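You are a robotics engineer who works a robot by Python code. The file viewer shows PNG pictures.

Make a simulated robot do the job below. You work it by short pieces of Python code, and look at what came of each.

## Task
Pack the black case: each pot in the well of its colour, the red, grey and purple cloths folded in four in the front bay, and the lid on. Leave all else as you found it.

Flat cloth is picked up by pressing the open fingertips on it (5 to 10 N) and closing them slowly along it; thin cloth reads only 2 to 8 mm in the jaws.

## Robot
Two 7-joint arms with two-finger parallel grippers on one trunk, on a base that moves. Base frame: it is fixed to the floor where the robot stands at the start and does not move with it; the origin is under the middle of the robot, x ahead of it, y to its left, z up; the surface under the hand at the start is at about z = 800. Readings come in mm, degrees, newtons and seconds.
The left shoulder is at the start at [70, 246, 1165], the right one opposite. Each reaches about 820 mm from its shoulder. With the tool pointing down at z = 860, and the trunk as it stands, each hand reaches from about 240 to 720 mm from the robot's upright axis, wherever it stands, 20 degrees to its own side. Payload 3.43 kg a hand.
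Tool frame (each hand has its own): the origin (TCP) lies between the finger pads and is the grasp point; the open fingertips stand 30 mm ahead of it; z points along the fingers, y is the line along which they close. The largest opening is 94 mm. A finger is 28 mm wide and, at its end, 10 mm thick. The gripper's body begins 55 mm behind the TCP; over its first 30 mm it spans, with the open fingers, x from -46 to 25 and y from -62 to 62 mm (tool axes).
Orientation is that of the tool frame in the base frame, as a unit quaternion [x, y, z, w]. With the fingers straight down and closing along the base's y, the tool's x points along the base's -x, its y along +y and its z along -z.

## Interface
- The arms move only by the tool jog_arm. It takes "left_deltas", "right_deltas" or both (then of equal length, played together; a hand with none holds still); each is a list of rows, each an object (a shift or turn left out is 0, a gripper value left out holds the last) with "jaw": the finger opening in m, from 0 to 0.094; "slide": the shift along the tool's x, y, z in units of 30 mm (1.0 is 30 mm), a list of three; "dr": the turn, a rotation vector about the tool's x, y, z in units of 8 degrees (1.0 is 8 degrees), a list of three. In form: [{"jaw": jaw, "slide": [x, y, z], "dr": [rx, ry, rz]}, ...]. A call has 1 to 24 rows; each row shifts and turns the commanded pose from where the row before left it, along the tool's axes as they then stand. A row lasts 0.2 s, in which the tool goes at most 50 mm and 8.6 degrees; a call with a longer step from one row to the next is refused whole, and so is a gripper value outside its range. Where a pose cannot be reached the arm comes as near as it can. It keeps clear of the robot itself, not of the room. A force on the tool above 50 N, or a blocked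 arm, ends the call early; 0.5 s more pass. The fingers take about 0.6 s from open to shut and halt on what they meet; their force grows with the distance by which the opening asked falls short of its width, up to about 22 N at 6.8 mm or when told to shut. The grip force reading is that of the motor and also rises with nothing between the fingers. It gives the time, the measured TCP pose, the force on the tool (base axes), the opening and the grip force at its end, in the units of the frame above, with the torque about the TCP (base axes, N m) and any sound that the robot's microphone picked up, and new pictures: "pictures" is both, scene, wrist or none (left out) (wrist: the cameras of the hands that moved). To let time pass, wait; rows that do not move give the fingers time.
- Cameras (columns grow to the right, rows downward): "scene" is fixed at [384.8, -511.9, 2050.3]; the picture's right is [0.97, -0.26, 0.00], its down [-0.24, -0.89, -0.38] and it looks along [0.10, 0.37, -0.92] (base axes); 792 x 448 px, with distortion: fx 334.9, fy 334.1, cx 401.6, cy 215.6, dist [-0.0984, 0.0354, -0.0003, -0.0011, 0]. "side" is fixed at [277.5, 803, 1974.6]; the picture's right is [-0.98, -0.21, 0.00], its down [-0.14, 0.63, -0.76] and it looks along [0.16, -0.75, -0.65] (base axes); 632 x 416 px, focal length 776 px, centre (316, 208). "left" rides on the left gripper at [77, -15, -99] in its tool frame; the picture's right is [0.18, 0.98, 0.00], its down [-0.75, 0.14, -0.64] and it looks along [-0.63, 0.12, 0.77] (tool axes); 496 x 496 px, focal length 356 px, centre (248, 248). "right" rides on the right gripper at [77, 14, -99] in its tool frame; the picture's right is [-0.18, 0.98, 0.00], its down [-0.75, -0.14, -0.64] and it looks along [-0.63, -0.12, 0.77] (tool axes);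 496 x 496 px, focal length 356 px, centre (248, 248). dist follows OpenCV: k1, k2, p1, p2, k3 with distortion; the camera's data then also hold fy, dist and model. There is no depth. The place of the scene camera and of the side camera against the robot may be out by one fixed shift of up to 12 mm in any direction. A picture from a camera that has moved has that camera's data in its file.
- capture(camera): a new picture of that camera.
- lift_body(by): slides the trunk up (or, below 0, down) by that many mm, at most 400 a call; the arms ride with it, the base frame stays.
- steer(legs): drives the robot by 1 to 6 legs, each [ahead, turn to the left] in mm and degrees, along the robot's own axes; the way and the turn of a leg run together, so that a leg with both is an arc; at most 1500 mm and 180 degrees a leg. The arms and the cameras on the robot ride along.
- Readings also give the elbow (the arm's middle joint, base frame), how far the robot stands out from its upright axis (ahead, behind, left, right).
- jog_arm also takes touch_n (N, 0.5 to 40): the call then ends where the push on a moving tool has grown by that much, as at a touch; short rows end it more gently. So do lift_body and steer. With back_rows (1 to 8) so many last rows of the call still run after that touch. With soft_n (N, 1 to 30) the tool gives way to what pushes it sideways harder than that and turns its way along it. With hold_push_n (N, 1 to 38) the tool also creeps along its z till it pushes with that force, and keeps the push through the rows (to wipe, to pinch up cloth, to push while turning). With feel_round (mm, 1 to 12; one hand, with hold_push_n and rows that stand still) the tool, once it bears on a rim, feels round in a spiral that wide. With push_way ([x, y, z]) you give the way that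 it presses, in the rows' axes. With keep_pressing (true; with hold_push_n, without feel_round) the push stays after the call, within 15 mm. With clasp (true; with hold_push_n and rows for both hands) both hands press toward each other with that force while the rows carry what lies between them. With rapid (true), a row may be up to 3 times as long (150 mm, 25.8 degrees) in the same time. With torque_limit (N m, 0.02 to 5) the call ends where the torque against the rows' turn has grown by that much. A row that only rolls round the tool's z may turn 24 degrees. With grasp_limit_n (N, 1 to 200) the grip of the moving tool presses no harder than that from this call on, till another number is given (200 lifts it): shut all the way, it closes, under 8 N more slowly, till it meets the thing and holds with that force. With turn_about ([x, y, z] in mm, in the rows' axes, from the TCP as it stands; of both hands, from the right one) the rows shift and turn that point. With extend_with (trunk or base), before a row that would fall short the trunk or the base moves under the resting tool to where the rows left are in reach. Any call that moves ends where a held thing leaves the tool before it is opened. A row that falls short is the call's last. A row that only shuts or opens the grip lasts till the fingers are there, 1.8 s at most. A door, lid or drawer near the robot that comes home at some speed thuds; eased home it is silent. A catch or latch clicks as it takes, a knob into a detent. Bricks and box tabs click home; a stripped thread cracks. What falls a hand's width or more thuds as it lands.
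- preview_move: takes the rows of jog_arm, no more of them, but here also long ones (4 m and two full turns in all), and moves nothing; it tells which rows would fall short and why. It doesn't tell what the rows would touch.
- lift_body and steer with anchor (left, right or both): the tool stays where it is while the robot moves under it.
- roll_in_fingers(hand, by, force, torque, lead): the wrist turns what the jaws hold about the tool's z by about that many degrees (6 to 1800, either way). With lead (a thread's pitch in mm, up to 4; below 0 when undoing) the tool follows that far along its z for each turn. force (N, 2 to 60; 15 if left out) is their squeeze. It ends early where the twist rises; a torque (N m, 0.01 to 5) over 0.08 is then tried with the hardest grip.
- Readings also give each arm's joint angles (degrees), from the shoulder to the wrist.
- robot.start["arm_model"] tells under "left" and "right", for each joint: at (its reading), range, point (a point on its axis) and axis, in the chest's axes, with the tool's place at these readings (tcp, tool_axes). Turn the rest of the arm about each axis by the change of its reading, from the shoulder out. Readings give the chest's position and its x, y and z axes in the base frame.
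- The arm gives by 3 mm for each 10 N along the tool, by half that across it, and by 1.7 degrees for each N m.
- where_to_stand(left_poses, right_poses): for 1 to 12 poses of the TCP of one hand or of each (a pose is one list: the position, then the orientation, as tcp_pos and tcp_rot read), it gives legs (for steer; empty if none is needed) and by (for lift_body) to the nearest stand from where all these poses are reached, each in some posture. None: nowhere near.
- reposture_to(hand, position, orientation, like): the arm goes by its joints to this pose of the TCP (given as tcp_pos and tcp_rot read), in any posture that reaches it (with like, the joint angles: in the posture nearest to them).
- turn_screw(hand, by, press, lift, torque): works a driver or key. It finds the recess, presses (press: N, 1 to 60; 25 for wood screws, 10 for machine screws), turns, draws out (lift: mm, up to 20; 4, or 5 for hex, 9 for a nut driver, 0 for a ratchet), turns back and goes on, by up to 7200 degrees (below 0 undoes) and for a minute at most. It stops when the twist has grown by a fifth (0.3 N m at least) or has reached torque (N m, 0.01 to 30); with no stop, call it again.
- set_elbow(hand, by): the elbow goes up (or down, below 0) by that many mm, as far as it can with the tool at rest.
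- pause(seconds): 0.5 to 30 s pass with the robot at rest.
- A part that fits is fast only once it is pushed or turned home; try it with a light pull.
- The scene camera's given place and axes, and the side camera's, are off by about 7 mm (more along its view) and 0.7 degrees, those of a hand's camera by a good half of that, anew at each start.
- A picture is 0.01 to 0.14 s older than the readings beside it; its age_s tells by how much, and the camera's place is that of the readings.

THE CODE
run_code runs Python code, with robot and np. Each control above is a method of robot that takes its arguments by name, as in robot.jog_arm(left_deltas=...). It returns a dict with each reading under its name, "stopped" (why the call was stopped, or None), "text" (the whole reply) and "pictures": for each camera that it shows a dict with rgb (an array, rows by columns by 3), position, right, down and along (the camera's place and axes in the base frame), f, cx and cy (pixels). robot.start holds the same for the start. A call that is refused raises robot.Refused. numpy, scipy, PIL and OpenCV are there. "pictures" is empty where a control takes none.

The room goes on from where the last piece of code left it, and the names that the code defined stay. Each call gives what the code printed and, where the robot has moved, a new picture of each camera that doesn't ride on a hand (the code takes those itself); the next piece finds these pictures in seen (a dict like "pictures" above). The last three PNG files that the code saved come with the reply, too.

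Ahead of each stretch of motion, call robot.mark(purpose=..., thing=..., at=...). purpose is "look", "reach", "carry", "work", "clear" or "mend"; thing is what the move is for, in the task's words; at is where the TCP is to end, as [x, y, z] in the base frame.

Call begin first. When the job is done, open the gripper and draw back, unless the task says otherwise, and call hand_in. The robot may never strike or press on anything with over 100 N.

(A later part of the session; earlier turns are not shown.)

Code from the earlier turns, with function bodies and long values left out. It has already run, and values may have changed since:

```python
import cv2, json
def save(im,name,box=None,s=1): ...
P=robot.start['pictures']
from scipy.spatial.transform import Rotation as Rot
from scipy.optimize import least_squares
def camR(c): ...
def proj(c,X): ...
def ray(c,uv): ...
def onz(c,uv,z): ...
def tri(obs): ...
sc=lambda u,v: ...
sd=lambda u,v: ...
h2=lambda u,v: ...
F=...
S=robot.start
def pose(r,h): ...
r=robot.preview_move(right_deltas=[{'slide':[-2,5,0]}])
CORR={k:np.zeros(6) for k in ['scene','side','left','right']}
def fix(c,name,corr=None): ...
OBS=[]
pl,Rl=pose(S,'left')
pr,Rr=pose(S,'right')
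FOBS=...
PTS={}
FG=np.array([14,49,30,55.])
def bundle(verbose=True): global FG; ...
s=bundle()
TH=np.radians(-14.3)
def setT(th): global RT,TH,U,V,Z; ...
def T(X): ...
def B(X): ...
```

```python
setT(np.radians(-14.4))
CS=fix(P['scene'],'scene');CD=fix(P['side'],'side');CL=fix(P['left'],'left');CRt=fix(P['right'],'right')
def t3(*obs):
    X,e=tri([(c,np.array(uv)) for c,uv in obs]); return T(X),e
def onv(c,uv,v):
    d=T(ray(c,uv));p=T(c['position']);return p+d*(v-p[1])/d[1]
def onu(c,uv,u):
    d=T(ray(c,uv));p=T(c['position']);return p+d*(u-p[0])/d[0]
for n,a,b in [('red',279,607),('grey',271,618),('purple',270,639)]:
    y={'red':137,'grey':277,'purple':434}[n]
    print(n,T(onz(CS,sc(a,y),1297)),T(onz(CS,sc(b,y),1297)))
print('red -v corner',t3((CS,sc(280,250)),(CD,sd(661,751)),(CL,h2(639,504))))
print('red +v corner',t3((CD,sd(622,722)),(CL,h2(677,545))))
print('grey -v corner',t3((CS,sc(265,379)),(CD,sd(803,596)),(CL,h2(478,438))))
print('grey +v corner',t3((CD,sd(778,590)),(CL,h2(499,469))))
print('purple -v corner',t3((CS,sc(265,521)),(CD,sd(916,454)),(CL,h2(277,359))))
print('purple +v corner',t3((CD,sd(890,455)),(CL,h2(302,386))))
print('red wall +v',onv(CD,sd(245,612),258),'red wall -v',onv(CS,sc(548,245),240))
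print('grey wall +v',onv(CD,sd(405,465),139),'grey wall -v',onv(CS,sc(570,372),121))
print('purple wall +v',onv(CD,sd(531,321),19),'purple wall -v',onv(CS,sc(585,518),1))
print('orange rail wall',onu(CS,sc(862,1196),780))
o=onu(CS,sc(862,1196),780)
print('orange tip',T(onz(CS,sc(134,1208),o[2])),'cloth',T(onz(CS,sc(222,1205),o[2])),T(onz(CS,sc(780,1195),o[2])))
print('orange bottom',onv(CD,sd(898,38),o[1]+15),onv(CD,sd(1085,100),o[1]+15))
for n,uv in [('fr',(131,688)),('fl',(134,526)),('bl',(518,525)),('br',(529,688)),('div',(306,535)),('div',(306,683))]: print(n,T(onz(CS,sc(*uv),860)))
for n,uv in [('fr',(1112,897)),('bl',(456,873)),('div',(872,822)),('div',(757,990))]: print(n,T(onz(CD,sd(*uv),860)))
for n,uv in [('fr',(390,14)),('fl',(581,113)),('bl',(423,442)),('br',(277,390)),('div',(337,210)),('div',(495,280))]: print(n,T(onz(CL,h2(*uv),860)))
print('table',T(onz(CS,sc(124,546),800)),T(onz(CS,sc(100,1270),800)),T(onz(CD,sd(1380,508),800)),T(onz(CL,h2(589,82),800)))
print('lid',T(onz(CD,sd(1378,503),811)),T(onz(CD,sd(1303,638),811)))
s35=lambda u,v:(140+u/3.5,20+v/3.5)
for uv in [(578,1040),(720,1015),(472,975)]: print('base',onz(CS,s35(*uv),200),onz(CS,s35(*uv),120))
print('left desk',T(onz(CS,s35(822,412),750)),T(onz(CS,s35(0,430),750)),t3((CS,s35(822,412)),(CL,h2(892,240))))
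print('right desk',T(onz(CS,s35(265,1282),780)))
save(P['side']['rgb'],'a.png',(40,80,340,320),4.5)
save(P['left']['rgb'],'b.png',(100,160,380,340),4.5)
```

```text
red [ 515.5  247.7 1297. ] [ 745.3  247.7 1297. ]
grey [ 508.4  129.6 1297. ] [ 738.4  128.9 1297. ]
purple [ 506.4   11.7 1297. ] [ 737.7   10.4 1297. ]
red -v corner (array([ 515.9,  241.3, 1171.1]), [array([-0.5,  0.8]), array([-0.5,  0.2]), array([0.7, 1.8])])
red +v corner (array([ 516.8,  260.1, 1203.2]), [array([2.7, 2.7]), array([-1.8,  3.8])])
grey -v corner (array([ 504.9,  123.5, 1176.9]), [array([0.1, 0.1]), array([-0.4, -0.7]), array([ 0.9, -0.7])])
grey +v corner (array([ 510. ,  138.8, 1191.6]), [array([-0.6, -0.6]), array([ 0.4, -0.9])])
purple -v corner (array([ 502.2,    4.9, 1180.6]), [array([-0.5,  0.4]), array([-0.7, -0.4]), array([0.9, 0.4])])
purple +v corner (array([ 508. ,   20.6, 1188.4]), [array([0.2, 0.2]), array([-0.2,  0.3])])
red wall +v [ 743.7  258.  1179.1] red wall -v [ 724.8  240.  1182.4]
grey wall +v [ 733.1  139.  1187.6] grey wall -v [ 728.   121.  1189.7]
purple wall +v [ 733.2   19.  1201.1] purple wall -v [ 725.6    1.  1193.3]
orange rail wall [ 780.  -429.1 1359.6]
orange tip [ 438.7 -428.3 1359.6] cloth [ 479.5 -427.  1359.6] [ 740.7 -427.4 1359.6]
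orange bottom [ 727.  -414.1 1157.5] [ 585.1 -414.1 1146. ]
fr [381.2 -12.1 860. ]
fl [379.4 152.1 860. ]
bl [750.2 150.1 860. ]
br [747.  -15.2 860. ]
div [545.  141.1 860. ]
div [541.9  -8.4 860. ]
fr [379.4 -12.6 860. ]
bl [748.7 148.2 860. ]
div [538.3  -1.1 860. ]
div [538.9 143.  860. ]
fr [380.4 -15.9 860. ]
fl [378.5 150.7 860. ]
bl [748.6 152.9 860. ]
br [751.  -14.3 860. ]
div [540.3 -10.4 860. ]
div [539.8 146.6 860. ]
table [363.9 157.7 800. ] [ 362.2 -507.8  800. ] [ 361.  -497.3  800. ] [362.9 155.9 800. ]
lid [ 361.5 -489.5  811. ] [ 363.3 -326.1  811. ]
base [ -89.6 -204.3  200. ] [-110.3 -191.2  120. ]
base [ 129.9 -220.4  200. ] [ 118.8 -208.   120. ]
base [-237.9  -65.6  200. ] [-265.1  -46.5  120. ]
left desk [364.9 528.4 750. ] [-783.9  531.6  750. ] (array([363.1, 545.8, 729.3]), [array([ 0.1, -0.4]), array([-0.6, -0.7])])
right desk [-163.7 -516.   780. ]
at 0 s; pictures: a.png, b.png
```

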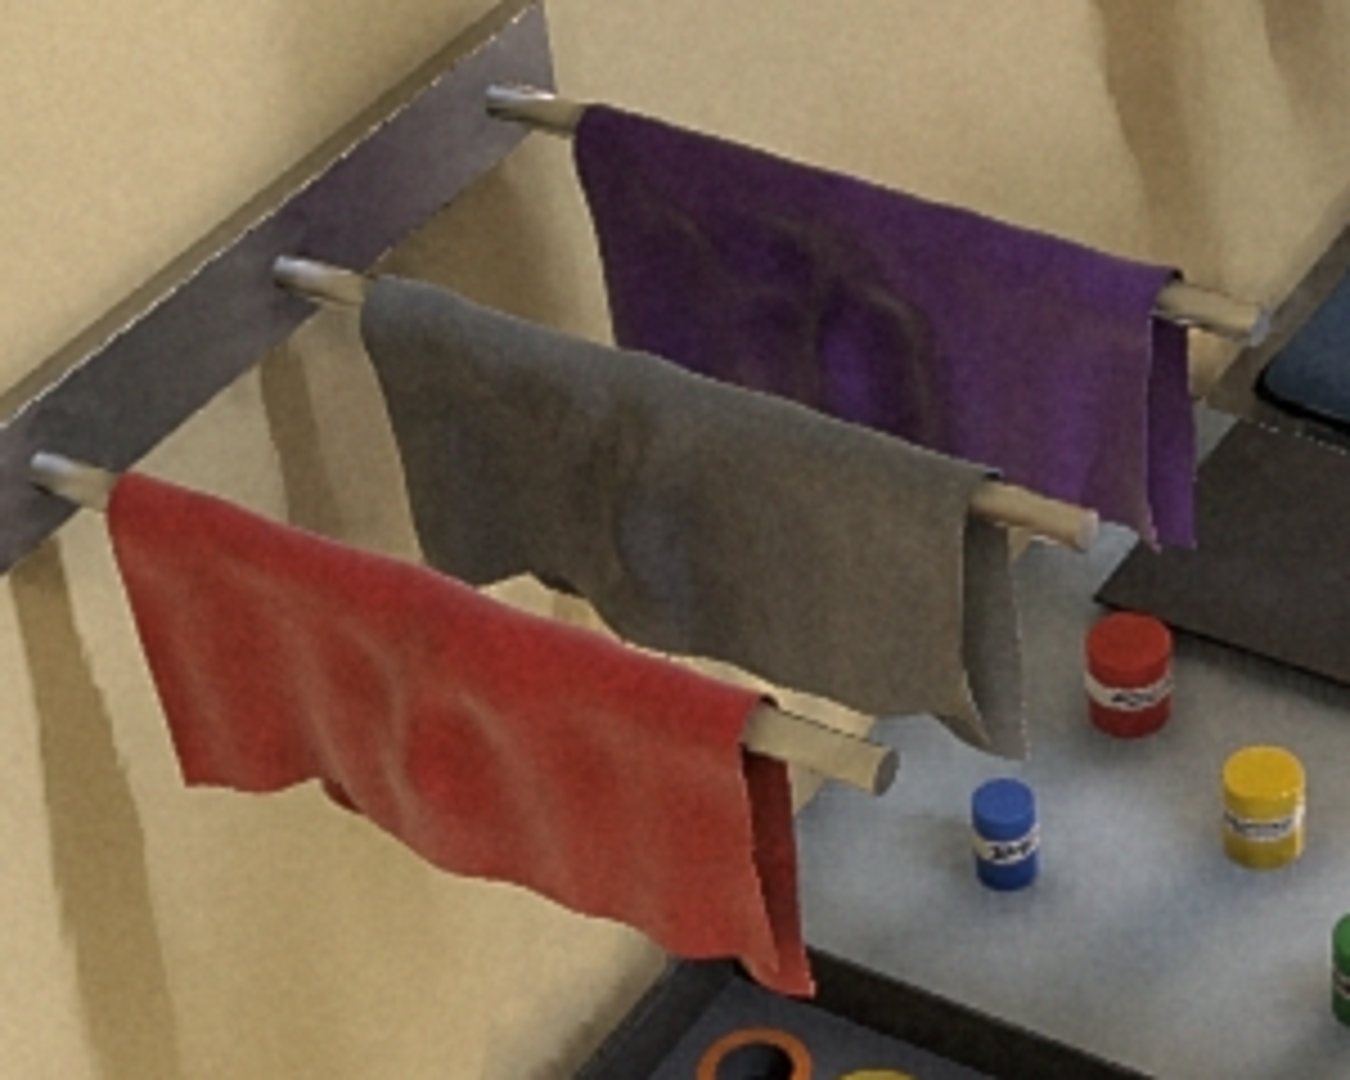

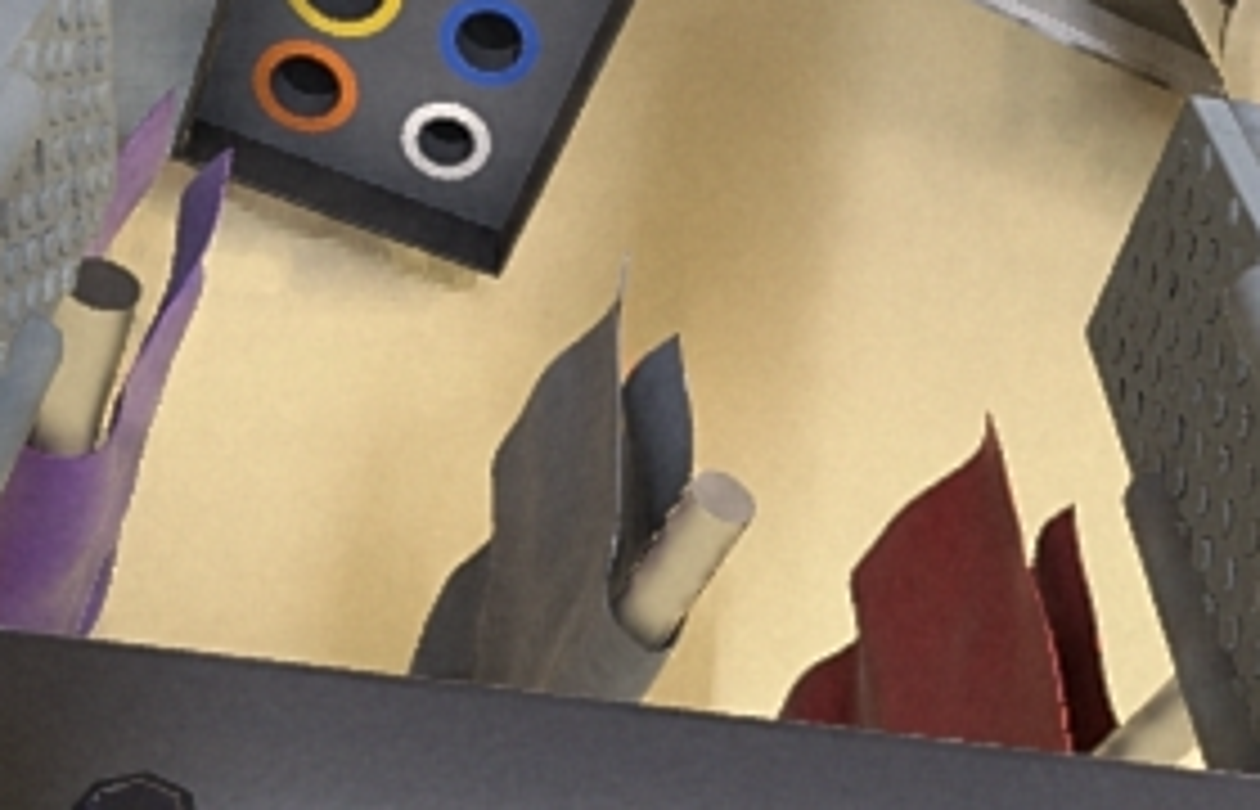

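```python
AM=S['arm_model']
def nrm(v): v=np.array(v,float); return v/np.linalg.norm(v)
def orth(M):
    u,s,vt=np.linalg.svd(M); return u@vt
def rotm(a,t):
    K=np.array([[0,-a[2],a[1]],[a[2],0,-a[0]],[-a[1],a[0],0]]);return np.eye(3)+np.sin(t)*K+(1-np.cos(t))*K@K
MOD={h:dict(at=np.array(AM[h]['at']),ax=[nrm(a) for a in AM[h]['axis']],pt=np.array(AM[h]['point']),tcp=np.array(AM[h]['tcp']),R=orth(np.array(AM[h]['tool_axes']).T),rg=np.array(AM[h]['range'])) for h in('left','right')}
def fk(h,q,chest):
    m=MOD[h];R=chest[1].copy();t=chest[0].copy();pts=[];axs=[]
    for i in range(7):
        pts.append(R@m['pt'][i]+t);axs.append(R@m['ax'][i])
        Ri=rotm(m['ax'][i],np.radians(q[i]-m['at'][i]))
        t=t+R@(m['pt'][i]-Ri@m['pt'][i]);R=R@Ri
    return R@m['tcp']+t,R@m['R'],np.array(pts),np.array(axs)
def chest_of(r): return np.array(r['chest position'],float),orth(np.array(r['chest axes'],float).T)
def ik(h,p,R,q0,chest,it=60,qn=None,margin=3):
    q=np.array(q0,float);rg=MOD[h]['rg']
    for k in range(it):
        pp,RR,pts,axs=fk(h,q,chest)
        e=np.r_[(p-pp)/300,Rot.from_matrix(R@RR.T).as_rotvec()]
        if np.linalg.norm(e)<2e-4 and (qn is None or k>25): break
        J=np.r_[np.cross(axs,pp-pts).T/300,axs.T]
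        w=np.ones(7)
        for _ in range(2):
            Jw=J*w; Ji=Jw.T@np.linalg.inv(Jw@Jw.T+1e-3*np.eye(6))
            dq=Ji@e
            if qn is not None and k<25: dq=dq+w*((np.eye(7)-np.linalg.pinv(Jw)@Jw)@np.radians(qn-q))*0.3
            bad=((q<=rg[:,0]+margin+1e-6)&(dq<0))|((q>=rg[:,1]-margin-1e-6)&(dq>0))
            if not bad.any(): break
            w[bad]=0
        n=np.abs(dq).max()
        if n>0.3: dq*=0.3/n
        q=np.clip(q+np.degrees(dq),rg[:,0]+margin,rg[:,1]-margin)
    pp,RR,pts,axs=fk(h,q,chest)
    return q,np.linalg.norm(p-pp)+300*np.linalg.norm(Rot.from_matrix(R@RR.T).as_rotvec()),pts
RDOWN=np.diag([-1.,1,-1])
def Rz(d): return rotm(np.array([0,0,1.]),np.radians(d))
def Ry(d): return rotm(np.array([0,1.,0]),np.radians(d))
def Rx(d): return rotm(np.array([1.,0,0]),np.radians(d))
def ori(yaw=0,pitch=0,roll=0):
    # table frame: yaw about z, pitch>0 fingers point forward, roll>0 fingers point to +v (before yaw)
    return RT@Rz(yaw)@Rx(roll)@Ry(-pitch)@RDOWN
ch=chest_of(S)
print(fk('right',S['right_joint angles'],ch)[:2])
print(T(ori(0,30)[:,2]),T(ori(0,0,30)[:,2]))
print('wood',T(onz(CL,h2(490,20),0)),T(onz(CD,(370,400),0)),t3((CL,h2(517,5)),(CD,(379,391))))
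rng=np.random.default_rng(0)
def sols(h,p,R,chest,n=40):
    out=[]
    rg=MOD[h]['rg']
    for i in range(n):
        q,e,pts=ik(h,p,R,rng.uniform(rg[:,0],rg[:,1]),chest)
        if e<1: out.append((q,T(pts[3])))
    return sorted(out,key=lambda a:a[1][2])
for name,p,R in [('wwell',[715,110,865],ori(30,25)),('opot',[404,-219,860],ori(0,0))]:
    print(name)
    for q,e in sols('right',B(p),R,ch)[::2]: print(q,e)
```

```text
(array([ 329.6, -486.5, 1000. ]), array([[-1., -0., -0.],
       [-0.,  1., -0.],
       [ 0., -0., -1.]]))
[ 0.5  0.  -0.9] [ 0.   0.5 -0.9]
wood [444.6  85.4   0. ] [ 544.7 -493.9    0. ] (array([331.5,  69.4, 864.1]), [array([ 0.4, -1.9]), array([-1.4, -0.4])])
wwell
[ 59.5  -2.3 144.   40.3   2.   82.2 165.7] [ 374.4 -128.3 1039.3]
[ 61.5   0.1 136.2  40.3   9.6  80.5 168.8] [ 380.3 -136.  1045.6]
[  64.8    2.9  125.1   40.3 -115.5  -77.6   37. ] [ 388.1 -144.9 1056.8]
[  66.7    4.2  119.2   40.3 -110.9  -75.9   37.9] [ 391.9 -148.6 1063.6]
[ 79.8   6.8  83.5  40.3 -83.2 -63.1  39.6] [ 407.1 -154.9 1110.6]
[ 99.4 -19.5  -9.4  40.3  28.7 -40.4   2.5] [ 373.2  -63.7 1181.4]
opot
[164.8 135.7   3.8 134.7  -7.5 140.6 169. ] [ 154.9 -424.8  958.9]
[  13.4   86.9  143.9  134.7   44.5   91.  -144.3] [ 230.7 -492.5 1138.6]
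[  13.6   86.9  143.7  134.7   44.6   90.9 -144.3] [ 230.7 -492.5 1138.7]
[ 23.1  87.5 134.  134.7 -81.5 -90.2  89.5] [ 232.1 -492.3 1141.9]
[  56.5   88.1  100.3  134.7   46.5   88.6 -142.8] [ 234.7 -491.8 1148.3]
[ 149.5   59.3   -0.5  134.7   71.5   55.5 -125.8] [ 288.3 -437.3 1277.3]
[135.6 -20.  -19.8 134.7  89.4 -32.7 -58.3] [ 312.9  -81.7 1342.5]
[135.6 -19.9 -19.8 134.7  89.4 -32.7 -58.3] [ 312.9  -81.9 1342.6]
[ 137.4  -15.   -17.9  134.7 -110.5   27.3  108.5] [ 317.7 -104.6 1353.6]
[141.1  -2.2 -13.9 134.7  58.  -14.8 -45. ] [ 326.  -166.6 1372.3]
[ 142.4    3.7  -12.3  134.7 -152.    10.5  149.5] [ 327.9 -195.8 1376.2]
[143.1   6.8 -11.5 134.7  13.6  -9.3  -7.7] [ 328.3 -211.5 1377. ]
at 0 s; pictures: none, as the robot has not moved
```

```python
from scipy.spatial.transform import Slerp
from scipy.interpolate import PchipInterpolator
ST=dict(S)
def upd(r):
    for k,v in r.items():
        if k not in('pictures','text'): ST[k]=v
    return r
def cur(h):
    p,R=pose(ST,h); return T(p),R
def eul(R):
    # yaw,pitch,roll-free description of the tool axes in the table frame
    return 'z',np.round(T(R[:,2]),2).tolist(),'y',np.round(T(R[:,1]),2).tolist()
def show(r=None,hs=('left','right')):
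    if r is not None:
        print('t',r.get('time_s'),'stopped:',r['stopped'],{k:v for k,v in r.items() if 'sound' in k or 'heard' in k})
    for h in hs:
        p,R=cur(h)
        print(h,'tcp',p,*eul(R),'gap',ST[h+'_finger_gap'],'gf',ST[h+'_finger_force'],'F',T(ST[h+'_wrist_force']),'q',ST[h+'_joint angles'],'elb',T(ST[h+'_elbow']),'chest z',ST['chest position'][2])
def path(h,wps,step=36,rstep=7,blend=25,ease=True,start=None,n=None,jaw0=None):
    """wps: (pos_table, R or None, jaw_mm or None). Corners are rounded; gives poses, one a row."""
    p0,R0=cur(h) if start is None else start
    ps=[np.array(p0,float)];Rs=[R0];js=[jaw0 if jaw0 is not None else JAW[h]]
    for w in wps:
        ps.append(np.array(w[0],float));Rs.append(Rs[-1] if len(w)<2 or w[1] is None else w[1]);js.append(js[-1] if len(w)<3 or w[2] is None else w[2])
    L=[max(np.linalg.norm(ps[i+1]-ps[i])/step,np.degrees(Rot.from_matrix(Rs[i].T@Rs[i+1]).magnitude())/rstep,1e-3) for i in range(len(ps)-1)]
    s=np.r_[0,np.cumsum(L)];tot=s[-1]
    sl=Slerp(s,Rot.from_matrix(Rs));ps=np.array(ps)
    lin=lambda t:np.array([np.interp(t,s,ps[:,k]) for k in range(3)])
    def pos(t):
        w=min(blend/step,t,tot-t)
        return np.mean([lin(x) for x in np.linspace(t-w,t+w,15)],axis=0)
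    if n is None: n=int(np.ceil(tot+(1.5 if ease else 0)))
    n=max(n,1)
    wts=np.ones(n)
    if ease and n>=4: wts[0]=0.55;wts[-1]=0.3;wts[-2]=0.7
    ts=np.minimum(np.cumsum(wts)/wts.sum()*tot,tot)
    return [(pos(t),sl(t).as_matrix(),float(np.interp(t,s,js))) for t in ts]
JAW={'left':94.,'right':94.}
def rows_of(h,ps,start=None):
    p,R=cur(h) if start is None else start
    rows=[];j0=JAW[h]
    for q,Q,j in ps:
        row={'slide':(R.T@B(q-p)/30).tolist(),'dr':(np.degrees(Rot.from_matrix(R.T@Q).as_rotvec())/8).tolist()}
        if abs(j-j0)>1e-6: row['jaw']=float(np.clip(j,0,94))/1000; j0=j
        rows.append(row);p,R=q,Q
    return rows
def play(h,ps,pics='wrist',check=True,**kw):
    rows=rows_of(h,ps)
    r=None
    for i in range(0,len(rows),24):
        part=rows[i:i+24]
        if check:
            pv=robot.preview_move(**{h+'_deltas':part})
            if 'every row is in reach' not in pv['text']: print('PREVIEW',pv['text']); raise Exception('out of reach')
        r=upd(robot.jog_arm(**{h+'_deltas':part},pictures=pics,**kw))
        JAW[h]=ps[min(i+24,len(ps))-1][2]
        if r['stopped']: break
    return r
def go(h,wps,pics='wrist',step=36,rstep=7,blend=25,ease=True,n=None,**kw):
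    return play(h,path(h,wps,step,rstep,blend,ease,n=n),pics,**kw)
def mark(purpose,thing,at): robot.mark(purpose=purpose,thing=thing,at=[round(float(x),1) for x in B(at)])
def quat(R): return Rot.from_matrix(R).as_quat().tolist()
ch2=(ch[0]-[0,0,80],ch[1])
def posture(h,p,R,chest,n=60):
    return sols(h,B(p),R,chest,n)
def tcp_for(axis_uv,R,ztip,shift=4):
    z=T(R[:,2]);f=nrm([z[0],z[1],0]) if abs(z[2])<0.999 else np.zeros(3)
    tip=np.array([axis_uv[0],axis_uv[1],ztip])+f*shift
    return tip-30*z
for name,uv,R in [('orange pot',(404,-219),ori(85,28)),('white pot',(412,-138),ori(85,28)),('red pot',(678,-270),ori(5,28)),('orange well',(705,30),ori(28,28)),('green well',(584,30),ori(10,28))]:
    print(name)
    for q,e in posture('right',tcp_for(uv,R,837),R,ch2,40)[::2]: print(q,e)
```

```text
orange pot
[ -31.9   47.9 -144.   136.7   46.   115.6   93. ] [ 112.4 -459.1  918.5]
[ -32.5   48.5 -143.7  136.7   47.   114.6   93.6] [ 112.3 -461.3  921.7]
[ 141.8  126.9   39.3  136.7  -57.9 -107.2  -14. ] [ 111.8 -476.3  946.3]
[124.4 117.6  51.  136.7 -58.1 -91.6 -21.2] [ 114.9 -500.7 1005.6]
[ 77.6 110.3  89.5 136.7  86.9  69.9 108.9] [ 130.1 -511.7 1100.6]
[ 17.6 123.4 137.4 136.7 121.1  43.2 100.5] [ 170.5 -471.5 1227.6]
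[ 134.5  -20.   -43.8  136.7 -122.5   84.4  -11.7] [ 316.5  -90.9 1265.7]
[  5.9 132.1 144.  136.7 -21.1 -35.7 -73.1] [ 190.4 -439.1 1267.9]
[  5.9 132.1 144.  136.7 140.6  35.7  88.6] [ 190.4 -439.1 1268. ]
[  5.9 132.1 144.  136.7 140.6  35.7  88.6] [ 190.4 -439.1 1268. ]
[ 144.    -9.4  -38.1  136.7   92.5  -69.3 -145.3] [ 304.4 -146.2 1305. ]
white pot
[167.  130.9  12.6 138.4  38.1 114.3 107.7] [ 171.5 -440.5  898.7]
[167.  130.8  12.6 138.4  38.2 114.2 107.8] [ 171.6 -440.7  898.9]
[ -45.7   81.  -144.   138.4   71.5   75.1  127.5] [ 197.5 -501.6 1048.2]
[ -53.    82.3 -137.1  138.4   73.    73.2  128.1] [ 199.  -502.1 1056.3]
[ -61.1   83.2 -129.4  138.5  -66.   -71.7  -11.8] [ 200.4 -502.4 1063.1]
[ 66.   95.3 102.  138.4 -64.9 -65.7 -14.3] [ 205.7 -501.8 1090. ]
[ 25.2  98.5 141.3 138.4 -63.4 -59.7 -17.2] [ 211.2 -498.5 1117.1]
[ 22.4  99.  144.  138.4  85.3  58.9 130.9] [ 211.9 -497.9 1120.5]
[167.   40.5 -12.5 138.4 153.8  23.   98.4] [ 251.4 -388.9 1289.1]
[167.   40.5 -12.5 138.4 -14.4 -23.  -70.1] [ 251.4 -388.8 1289.2]
[166.4  38.2 -12.6 138.4 160.9  22.3  92.6] [ 253.1 -379.4 1295.6]
[ 148.2  -19.6  -23.6  138.4 -115.    66.1    6.6] [ 271.4  -96.1 1306. ]
[ 161.7   21.   -14.1  138.4   43.5  -26.3 -119.1] [ 264.5 -300.3 1330.3]
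[ 157.2    4.9  -16.7  138.4 -127.3   39.7   23.9] [ 270.9 -219.3 1339.3]
red pot
[  40.5  -11.6 -141.4   97.6 -159.6 -120.3    8.9] [ 317.  -131.3  882. ]
[  43.7  -15.2 -137.1   97.6  -65.   117.8  104.3] [ 320.7 -113.5  894.5]
[ 39.7  67.2 142.6  97.6 -96.  -86.1  56.8] [ 290.8 -448.1 1001.3]
[ 74.1  74.3 100.1  97.6 -91.1 -73.2  57.6] [ 296.7 -457.8 1061. ]
[  88.4   74.5   83.3   97.6   52.2   69.3 -160.5] [ 298.9 -457.4 1078.8]
[ -63.   109.4 -131.    97.6  -85.9  -59.8   57.2] [ 304.8 -450.3 1121. ]
[ -63.   109.4 -131.    97.6  -85.9  -59.8   57.2] [ 304.9 -450.3 1121. ]
[ -53.3  113.3 -144.    97.6  -83.5  -54.4   56.6] [ 308.6 -442.6 1143.8]
[135.   60.2  22.9  97.6 -79.6 -46.6  55.2] [ 314.3 -427.  1174.8]
[ 141.8   40.8    2.5   97.6  104.1   26.5 -149.2] [ 330.1 -363.8 1239.8]
[ 131.8   -1.2  -28.3   97.6 -114.9   28.4  104.2] [ 357.  -171.1 1258.9]
[ 138.2   14.4  -16.3   97.6 -154.7   14.7  137.3] [ 349.1 -247.5 1273.8]
orange well
[ 52.3  17.  143.7  74.9   1.8 101.5 164.1] [ 376.1 -227.7  931.5]
[ 53.2  18.1 141.7  74.9   3.9 100.5 165.6] [ 378.4 -232.2  935.5]
[ 55.2  20.4 137.6  74.9   8.4  98.5 168.6] [ 383.  -240.8  944.4]
[ 55.3  20.5 137.5  74.9   8.5  98.4 168.7] [ 383.1 -241.   944.7]
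[  57.3   22.4  133.5   74.9 -109.   -96.3   49.9] [ 387.1 -248.3  953.5]
[  79.8   31.9   96.6   74.9   45.4   76.3 -169. ] [ 410.6 -280.9 1042.4]
[ 106.    26.1   55.4   74.9   81.4   51.7 -157.2] [ 411.9 -257.3 1143.4]
[ 121.8    6.6   21.1   74.9  134.6   29.3 -169. ] [ 386.6 -178.4 1213.7]
[124.1 -20.  -11.   74.9  54.3 -31.5 -27.7] [ 341.3  -70.  1214.7]
[ 124.2  -19.7  -10.7   74.9 -142.4   31.2  136.7] [ 341.8  -71.1 1215.2]
[123.4   1.6  14.8  74.9 -15.7 -26.6  15.5] [ 378.7 -157.8 1220.6]
green well
[  40.3   20.6  139.2  104.5 -112.9 -126.2   91.8] [ 340.5 -253.5  887.9]
[  49.1   28.3  128.3  104.5 -106.8 -119.1   96.4] [ 364.4 -281.5  925. ]
[  50.9   29.5  126.2  104.5 -105.9 -117.7   97. ] [ 368.1 -285.5  932.3]
[  55.    31.9  121.3  104.5 -104.  -114.4   98.2] [ 376.  -293.6  949.3]
[  58.6   33.6  117.1  104.5    4.8  111.5 -153.5] [ 381.7 -299.   963.5]
[ 124.1   21.1   41.3  104.5   68.7   53.2 -106.1] [ 384.7 -244.1 1222.2]
[143.1 -20.    9.8 104.5 -11.3 -11.7  43. ] [ 283.   -74.6 1283.9]
[143.1 -20.    9.8 104.5 -11.4 -11.7  43.1] [ 283.   -74.6 1283.9]
[ 142.8  -18.4   10.7  104.5  154.    12.3 -135.5] [ 287.3  -80.8 1285. ]
at 0 s; pictures: none, as the robot has not moved
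```

```python
ch2=(ch[0]-[0,0,70],ch[1])
POT={k[2:]:T(v) for k,v in PTS.items() if k.startswith('p_')}
WELL={k[2:]:T(v) for k,v in PTS.items() if k.startswith('w_')}
print(POT,WELL)
Rg=ori(8,28)
g=tcp_for(POT['red'],Rg,836);pre=g+[-35,0,65]
for q0 in ([120,65,40,100,-80,-50,55],[105,70,60,100,-85,-60,55]):
    q1,e,pts=ik('right',B(pre),Rg,q0,ch2,qn=np.array(q0,float));print(q1,e,T(pts[3]))
    qa=np.array(S['right_joint angles'])
    for t in np.linspace(0,1,9):
        p,R,pts,axs=fk('right',qa+(q1-qa)*t,ch2);print('  ',T(p),T(R[:,2]),'wrist',T(pts[5]),'elb',T(pts[3]))
```

```text
{'blue': array([ 678.6, -145.7,  847.4]), 'green': array([ 491.3, -143. ,  846.8]), 'orange': array([ 404.1, -218.1,  843.1]), 'red': array([ 678.2, -269.2,  847.1]), 'white': array([ 412.2, -137.6,  844.3]), 'yellow': array([ 580.5, -216.2,  845.5])} {'blue': array([645.5, 104.5, 827.6]), 'green': array([583.7,  31.6, 827.1]), 'orange': array([705.1,  31.9, 827.3]), 'red': array([583.2, 103.3, 827.2]), 'white': array([705.5, 103.9, 827.8]), 'yellow': array([645.2,  31.5, 827. ])}
[132.8  77.7  42.7 107.  -80.9 -69.8  56.5] 2.842292907723186e-10 [ 270.5 -472.4 1134.6]
   [ 440.3 -389.2  930. ] [-0. -0. -1.] wrist [ 440.4 -388.4 1120. ] elb [ 315.7 -134.6 1301. ]
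   [ 461.9 -367.   857.4] [ 0.  0. -1.] wrist [ 454.  -375.5 1047. ] elb [ 336.1 -184.  1296.3]
   [ 485.8 -326.6  802.3] [ 0.1  0.1 -1. ] wrist [ 462.9 -345.6  989.9] elb [ 349.1 -233.6 1285.2]
   [ 513.8 -278.   771.9] [ 0.2  0.1 -1. ] wrist [ 472.  -305.7  955.2] elb [ 354.5 -282.1 1268.8]
   [ 545.6 -233.8  768.6] [ 0.3  0.2 -0.9] wrist [ 484.6 -265.5  945.7] elb [ 352.4 -328.4 1247.8]
   [ 578.5 -205.3  789.5] [ 0.4  0.2 -0.9] wrist [ 501.7 -235.5  960.7] elb [ 342.7 -371.6 1223.2]
   [ 608.  -200.4  828.4] [ 0.5  0.1 -0.9] wrist [ 521.2 -225.   995.6] elb [ 325.7 -410.7 1195.6]
   [ 628.2 -222.5  877. ] [ 0.5  0.1 -0.9] wrist [ 537.9 -240.2 1043.3] elb [ 301.5 -444.7 1165.9]
   [ 633.2 -270.6  927.5] [ 0.5  0.1 -0.9] wrist [ 544.9 -283.  1095.3] elb [ 270.5 -472.4 1134.6]
[113.5  80.4  64.5 107.  -82.3 -74.6  57.2] 1.3597328799861475e-12 [ 270.1 -475.  1113.2]
   [ 440.3 -389.2  930. ] [-0. -0. -1.] wrist [ 440.4 -388.4 1120. ] elb [ 315.7 -134.6 1301. ]
   [ 453.5 -352.6  837.1] [-0.   0.1 -1. ] wrist [ 455.6 -364.1 1026.8] elb [ 344.9 -182.4 1286.5]
   [ 465.4 -292.9  768. ] [ 0.   0.1 -1. ] wrist [ 459.1 -319.6  956. ] elb [ 364.7 -230.5 1265.6]
   [ 483.4 -224.5  732.2] [ 0.1  0.2 -1. ] wrist [ 461.3 -265.7  916.4] elb [ 374.7 -277.9 1240.5]
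   [ 512.2 -166.   731.6] [ 0.2  0.3 -0.9] wrist [ 470.3 -216.1  910.1] elb [ 374.4 -323.9 1213.2]
   [ 550.7 -134.5  760.7] [ 0.3  0.3 -0.9] wrist [ 489.1 -185.1  933.2] elb [ 363.7 -367.7 1185.5]
   [ 591.5 -140.9  809.5] [ 0.4  0.2 -0.9] wrist [ 514.4 -183.7  977.8] elb [ 342.6 -408.4 1158.7]
   [ 623.3 -188.2  867.7] [ 0.5  0.2 -0.9] wrist [ 537.1 -217.2 1034.5] elb [ 311.2 -444.7 1134.2]
   [ 633.2 -270.6  927.5] [ 0.5  0.1 -0.9] wrist [ 544.9 -283.  1095.3] elb [ 270.1 -475.  1113.2]
at 0 s; pictures: none, as the robot has not moved
```

```python
Rg=ori(15,28)
g=tcp_for(POT['blue'],Rg,836);pre=g+Rz(15)@[-35,0,65]
hi=pre+[0,0,70]
q0=np.array([110,55,55,90,-80,-60,50.])
q1,e,pts=ik('right',B(hi),Rg,q0,ch,qn=q0);print(q1,e,T(pts[3]),hi)
mark('reach','blue pot',pre)
try:
    r=upd(robot.reposture_to(hand='right',position=B(hi).tolist(),orientation=quat(Rg),like=q1.tolist()));print(r['text']);show(r)
except robot.Refused as ex: print('refused',ex)
```

```text
[119.2  63.2  55.5 106.6 -81.3 -67.8  64.1] 4.7938380564344055e-12 [ 327.3 -425.6 1224.8] [ 635.  -157.4  997.5]
time_s: 3.6
left_tcp_pos: [358.1, -27.0, 1415.5]
left_tcp_rot: [0.001, 1.0, 0.0, 0.002]
left_wrist_force: [-0.2, 0.2, -0.1]
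left_wrist_torque: [-0.02, -0.01, 0.03]
left_finger_gap: 94.1
left_finger_force: 0.0
left_joint angles: [164.8, -7.3, 52.1, 49.2, 57.5, -155.0, 114.3]
left_elbow: [162.0, 187.0, 1435.0]
right_tcp_pos: [576.5, -310.4, 997.8]
right_tcp_rot: [-0.003, 0.971, 0.002, 0.241]
right_wrist_force: [0.6, 0.7, 1.3]
right_wrist_torque: [-0.08, 0.15, -0.03]
right_finger_gap: 94.1
right_finger_force: 0.1
right_joint angles: [122.3, 62.1, 51.7, 106.5, -80.4, -65.9, 63.8]
right_elbow: [212.0, -491.0, 1233.0]
trunk travel left (down, up): [-745.0, 95.0]
robot x, y, heading: [0.6, 1.5, 0.2]
stands out: [600.0, 270.0, 310.0, 570.0]
chest position: [0.2, 0.0, 1165.3]
chest axes: [[1.0, 0.0, -0.0002], [0.0, 1.0, 0.0], [0.0002, 0.0, 1.0]]
t 3.6 stopped: None {}
left tcp [ 353.6   62.9 1415.5] z [0.0, 0.0, -1.0] y [-0.25, 0.97, 0.0] gap 94.1 gf 0.0 F [-0.2  0.1 -0.1] q [164.8, -7.3, 52.1, 49.2, 57.5, -155.0, 114.3] elb [ 110.4  221.4 1435. ] chest z 1165.3
right tcp [ 635.6 -157.3  997.8] z [0.45, 0.12, -0.88] y [-0.26, 0.97, 0.0] gap 94.1 gf 0.1 F [0.4 0.8 1.3] q [122.3, 62.1, 51.7, 106.5, -80.4, -65.9, 63.8] elb [ 327.4 -422.9 1233. ] chest z 1165.3
at 4 s; pictures: scene, side
```

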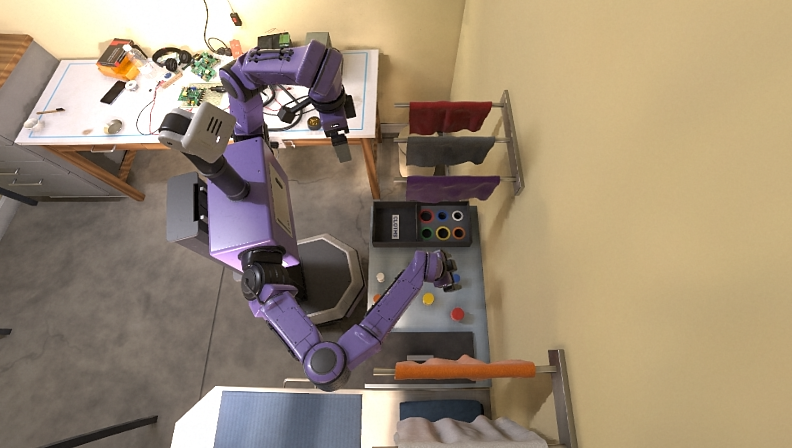

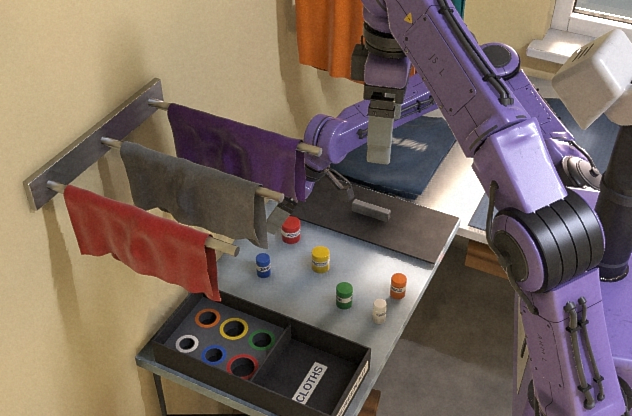

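```python
VIEWS={}
def cap(cam,key=None):
    r=robot.capture(camera=cam); c=r['pictures'][cam]
    c['cam']=cam
    if cam in('left','right'): c['tool']=pose(ST,cam)
    if key: VIEWS[key]=c
    return c
def keep(r,cam,key):
    c=r['pictures'][cam];c['cam']=cam
    if cam in('left','right'): c['tool']=pose(r,cam)
    VIEWS[key]=c;return c
for k in P: 
    P[k]['cam']=k;VIEWS[k+'0']=P[k]
    if k in('left','right'): P[k]['tool']=pose(S,k)
cap('right','r1')
r=upd(robot.lift_body(by=-70));show(r)
cap('right','r2');cap('left','l1')
save(VIEWS['r1']['rgb'],'a.png',None,2);save(VIEWS['r2']['rgb'],'b.png',None,2);save(VIEWS['l1']['rgb'],'c.png',None,2)
```

```text
t 5.2 stopped: None {}
left tcp [ 353.1   63.1 1346.1] z [0.0, 0.0, -1.0] y [-0.25, 0.97, 0.0] gap 94.1 gf 0.1 F [0.2 0.4 0.3] q [164.8, -7.3, 52.2, 49.0, 57.8, -155.3, 114.7] elb [ 110.7  220.4 1365. ] chest z 1095.1
right tcp [ 635.3 -157.4  927.8] z [0.45, 0.12, -0.88] y [-0.26, 0.97, 0.0] gap 94.1 gf 0.0 F [1.3 0.7 2.1] q [122.5, 62.0, 51.4, 106.5, -80.4, -65.7, 63.7] elb [ 327.4 -422.9 1164. ] chest z 1095.1
at 5 s; pictures: scene, side, a.png, b.png, c.png
```

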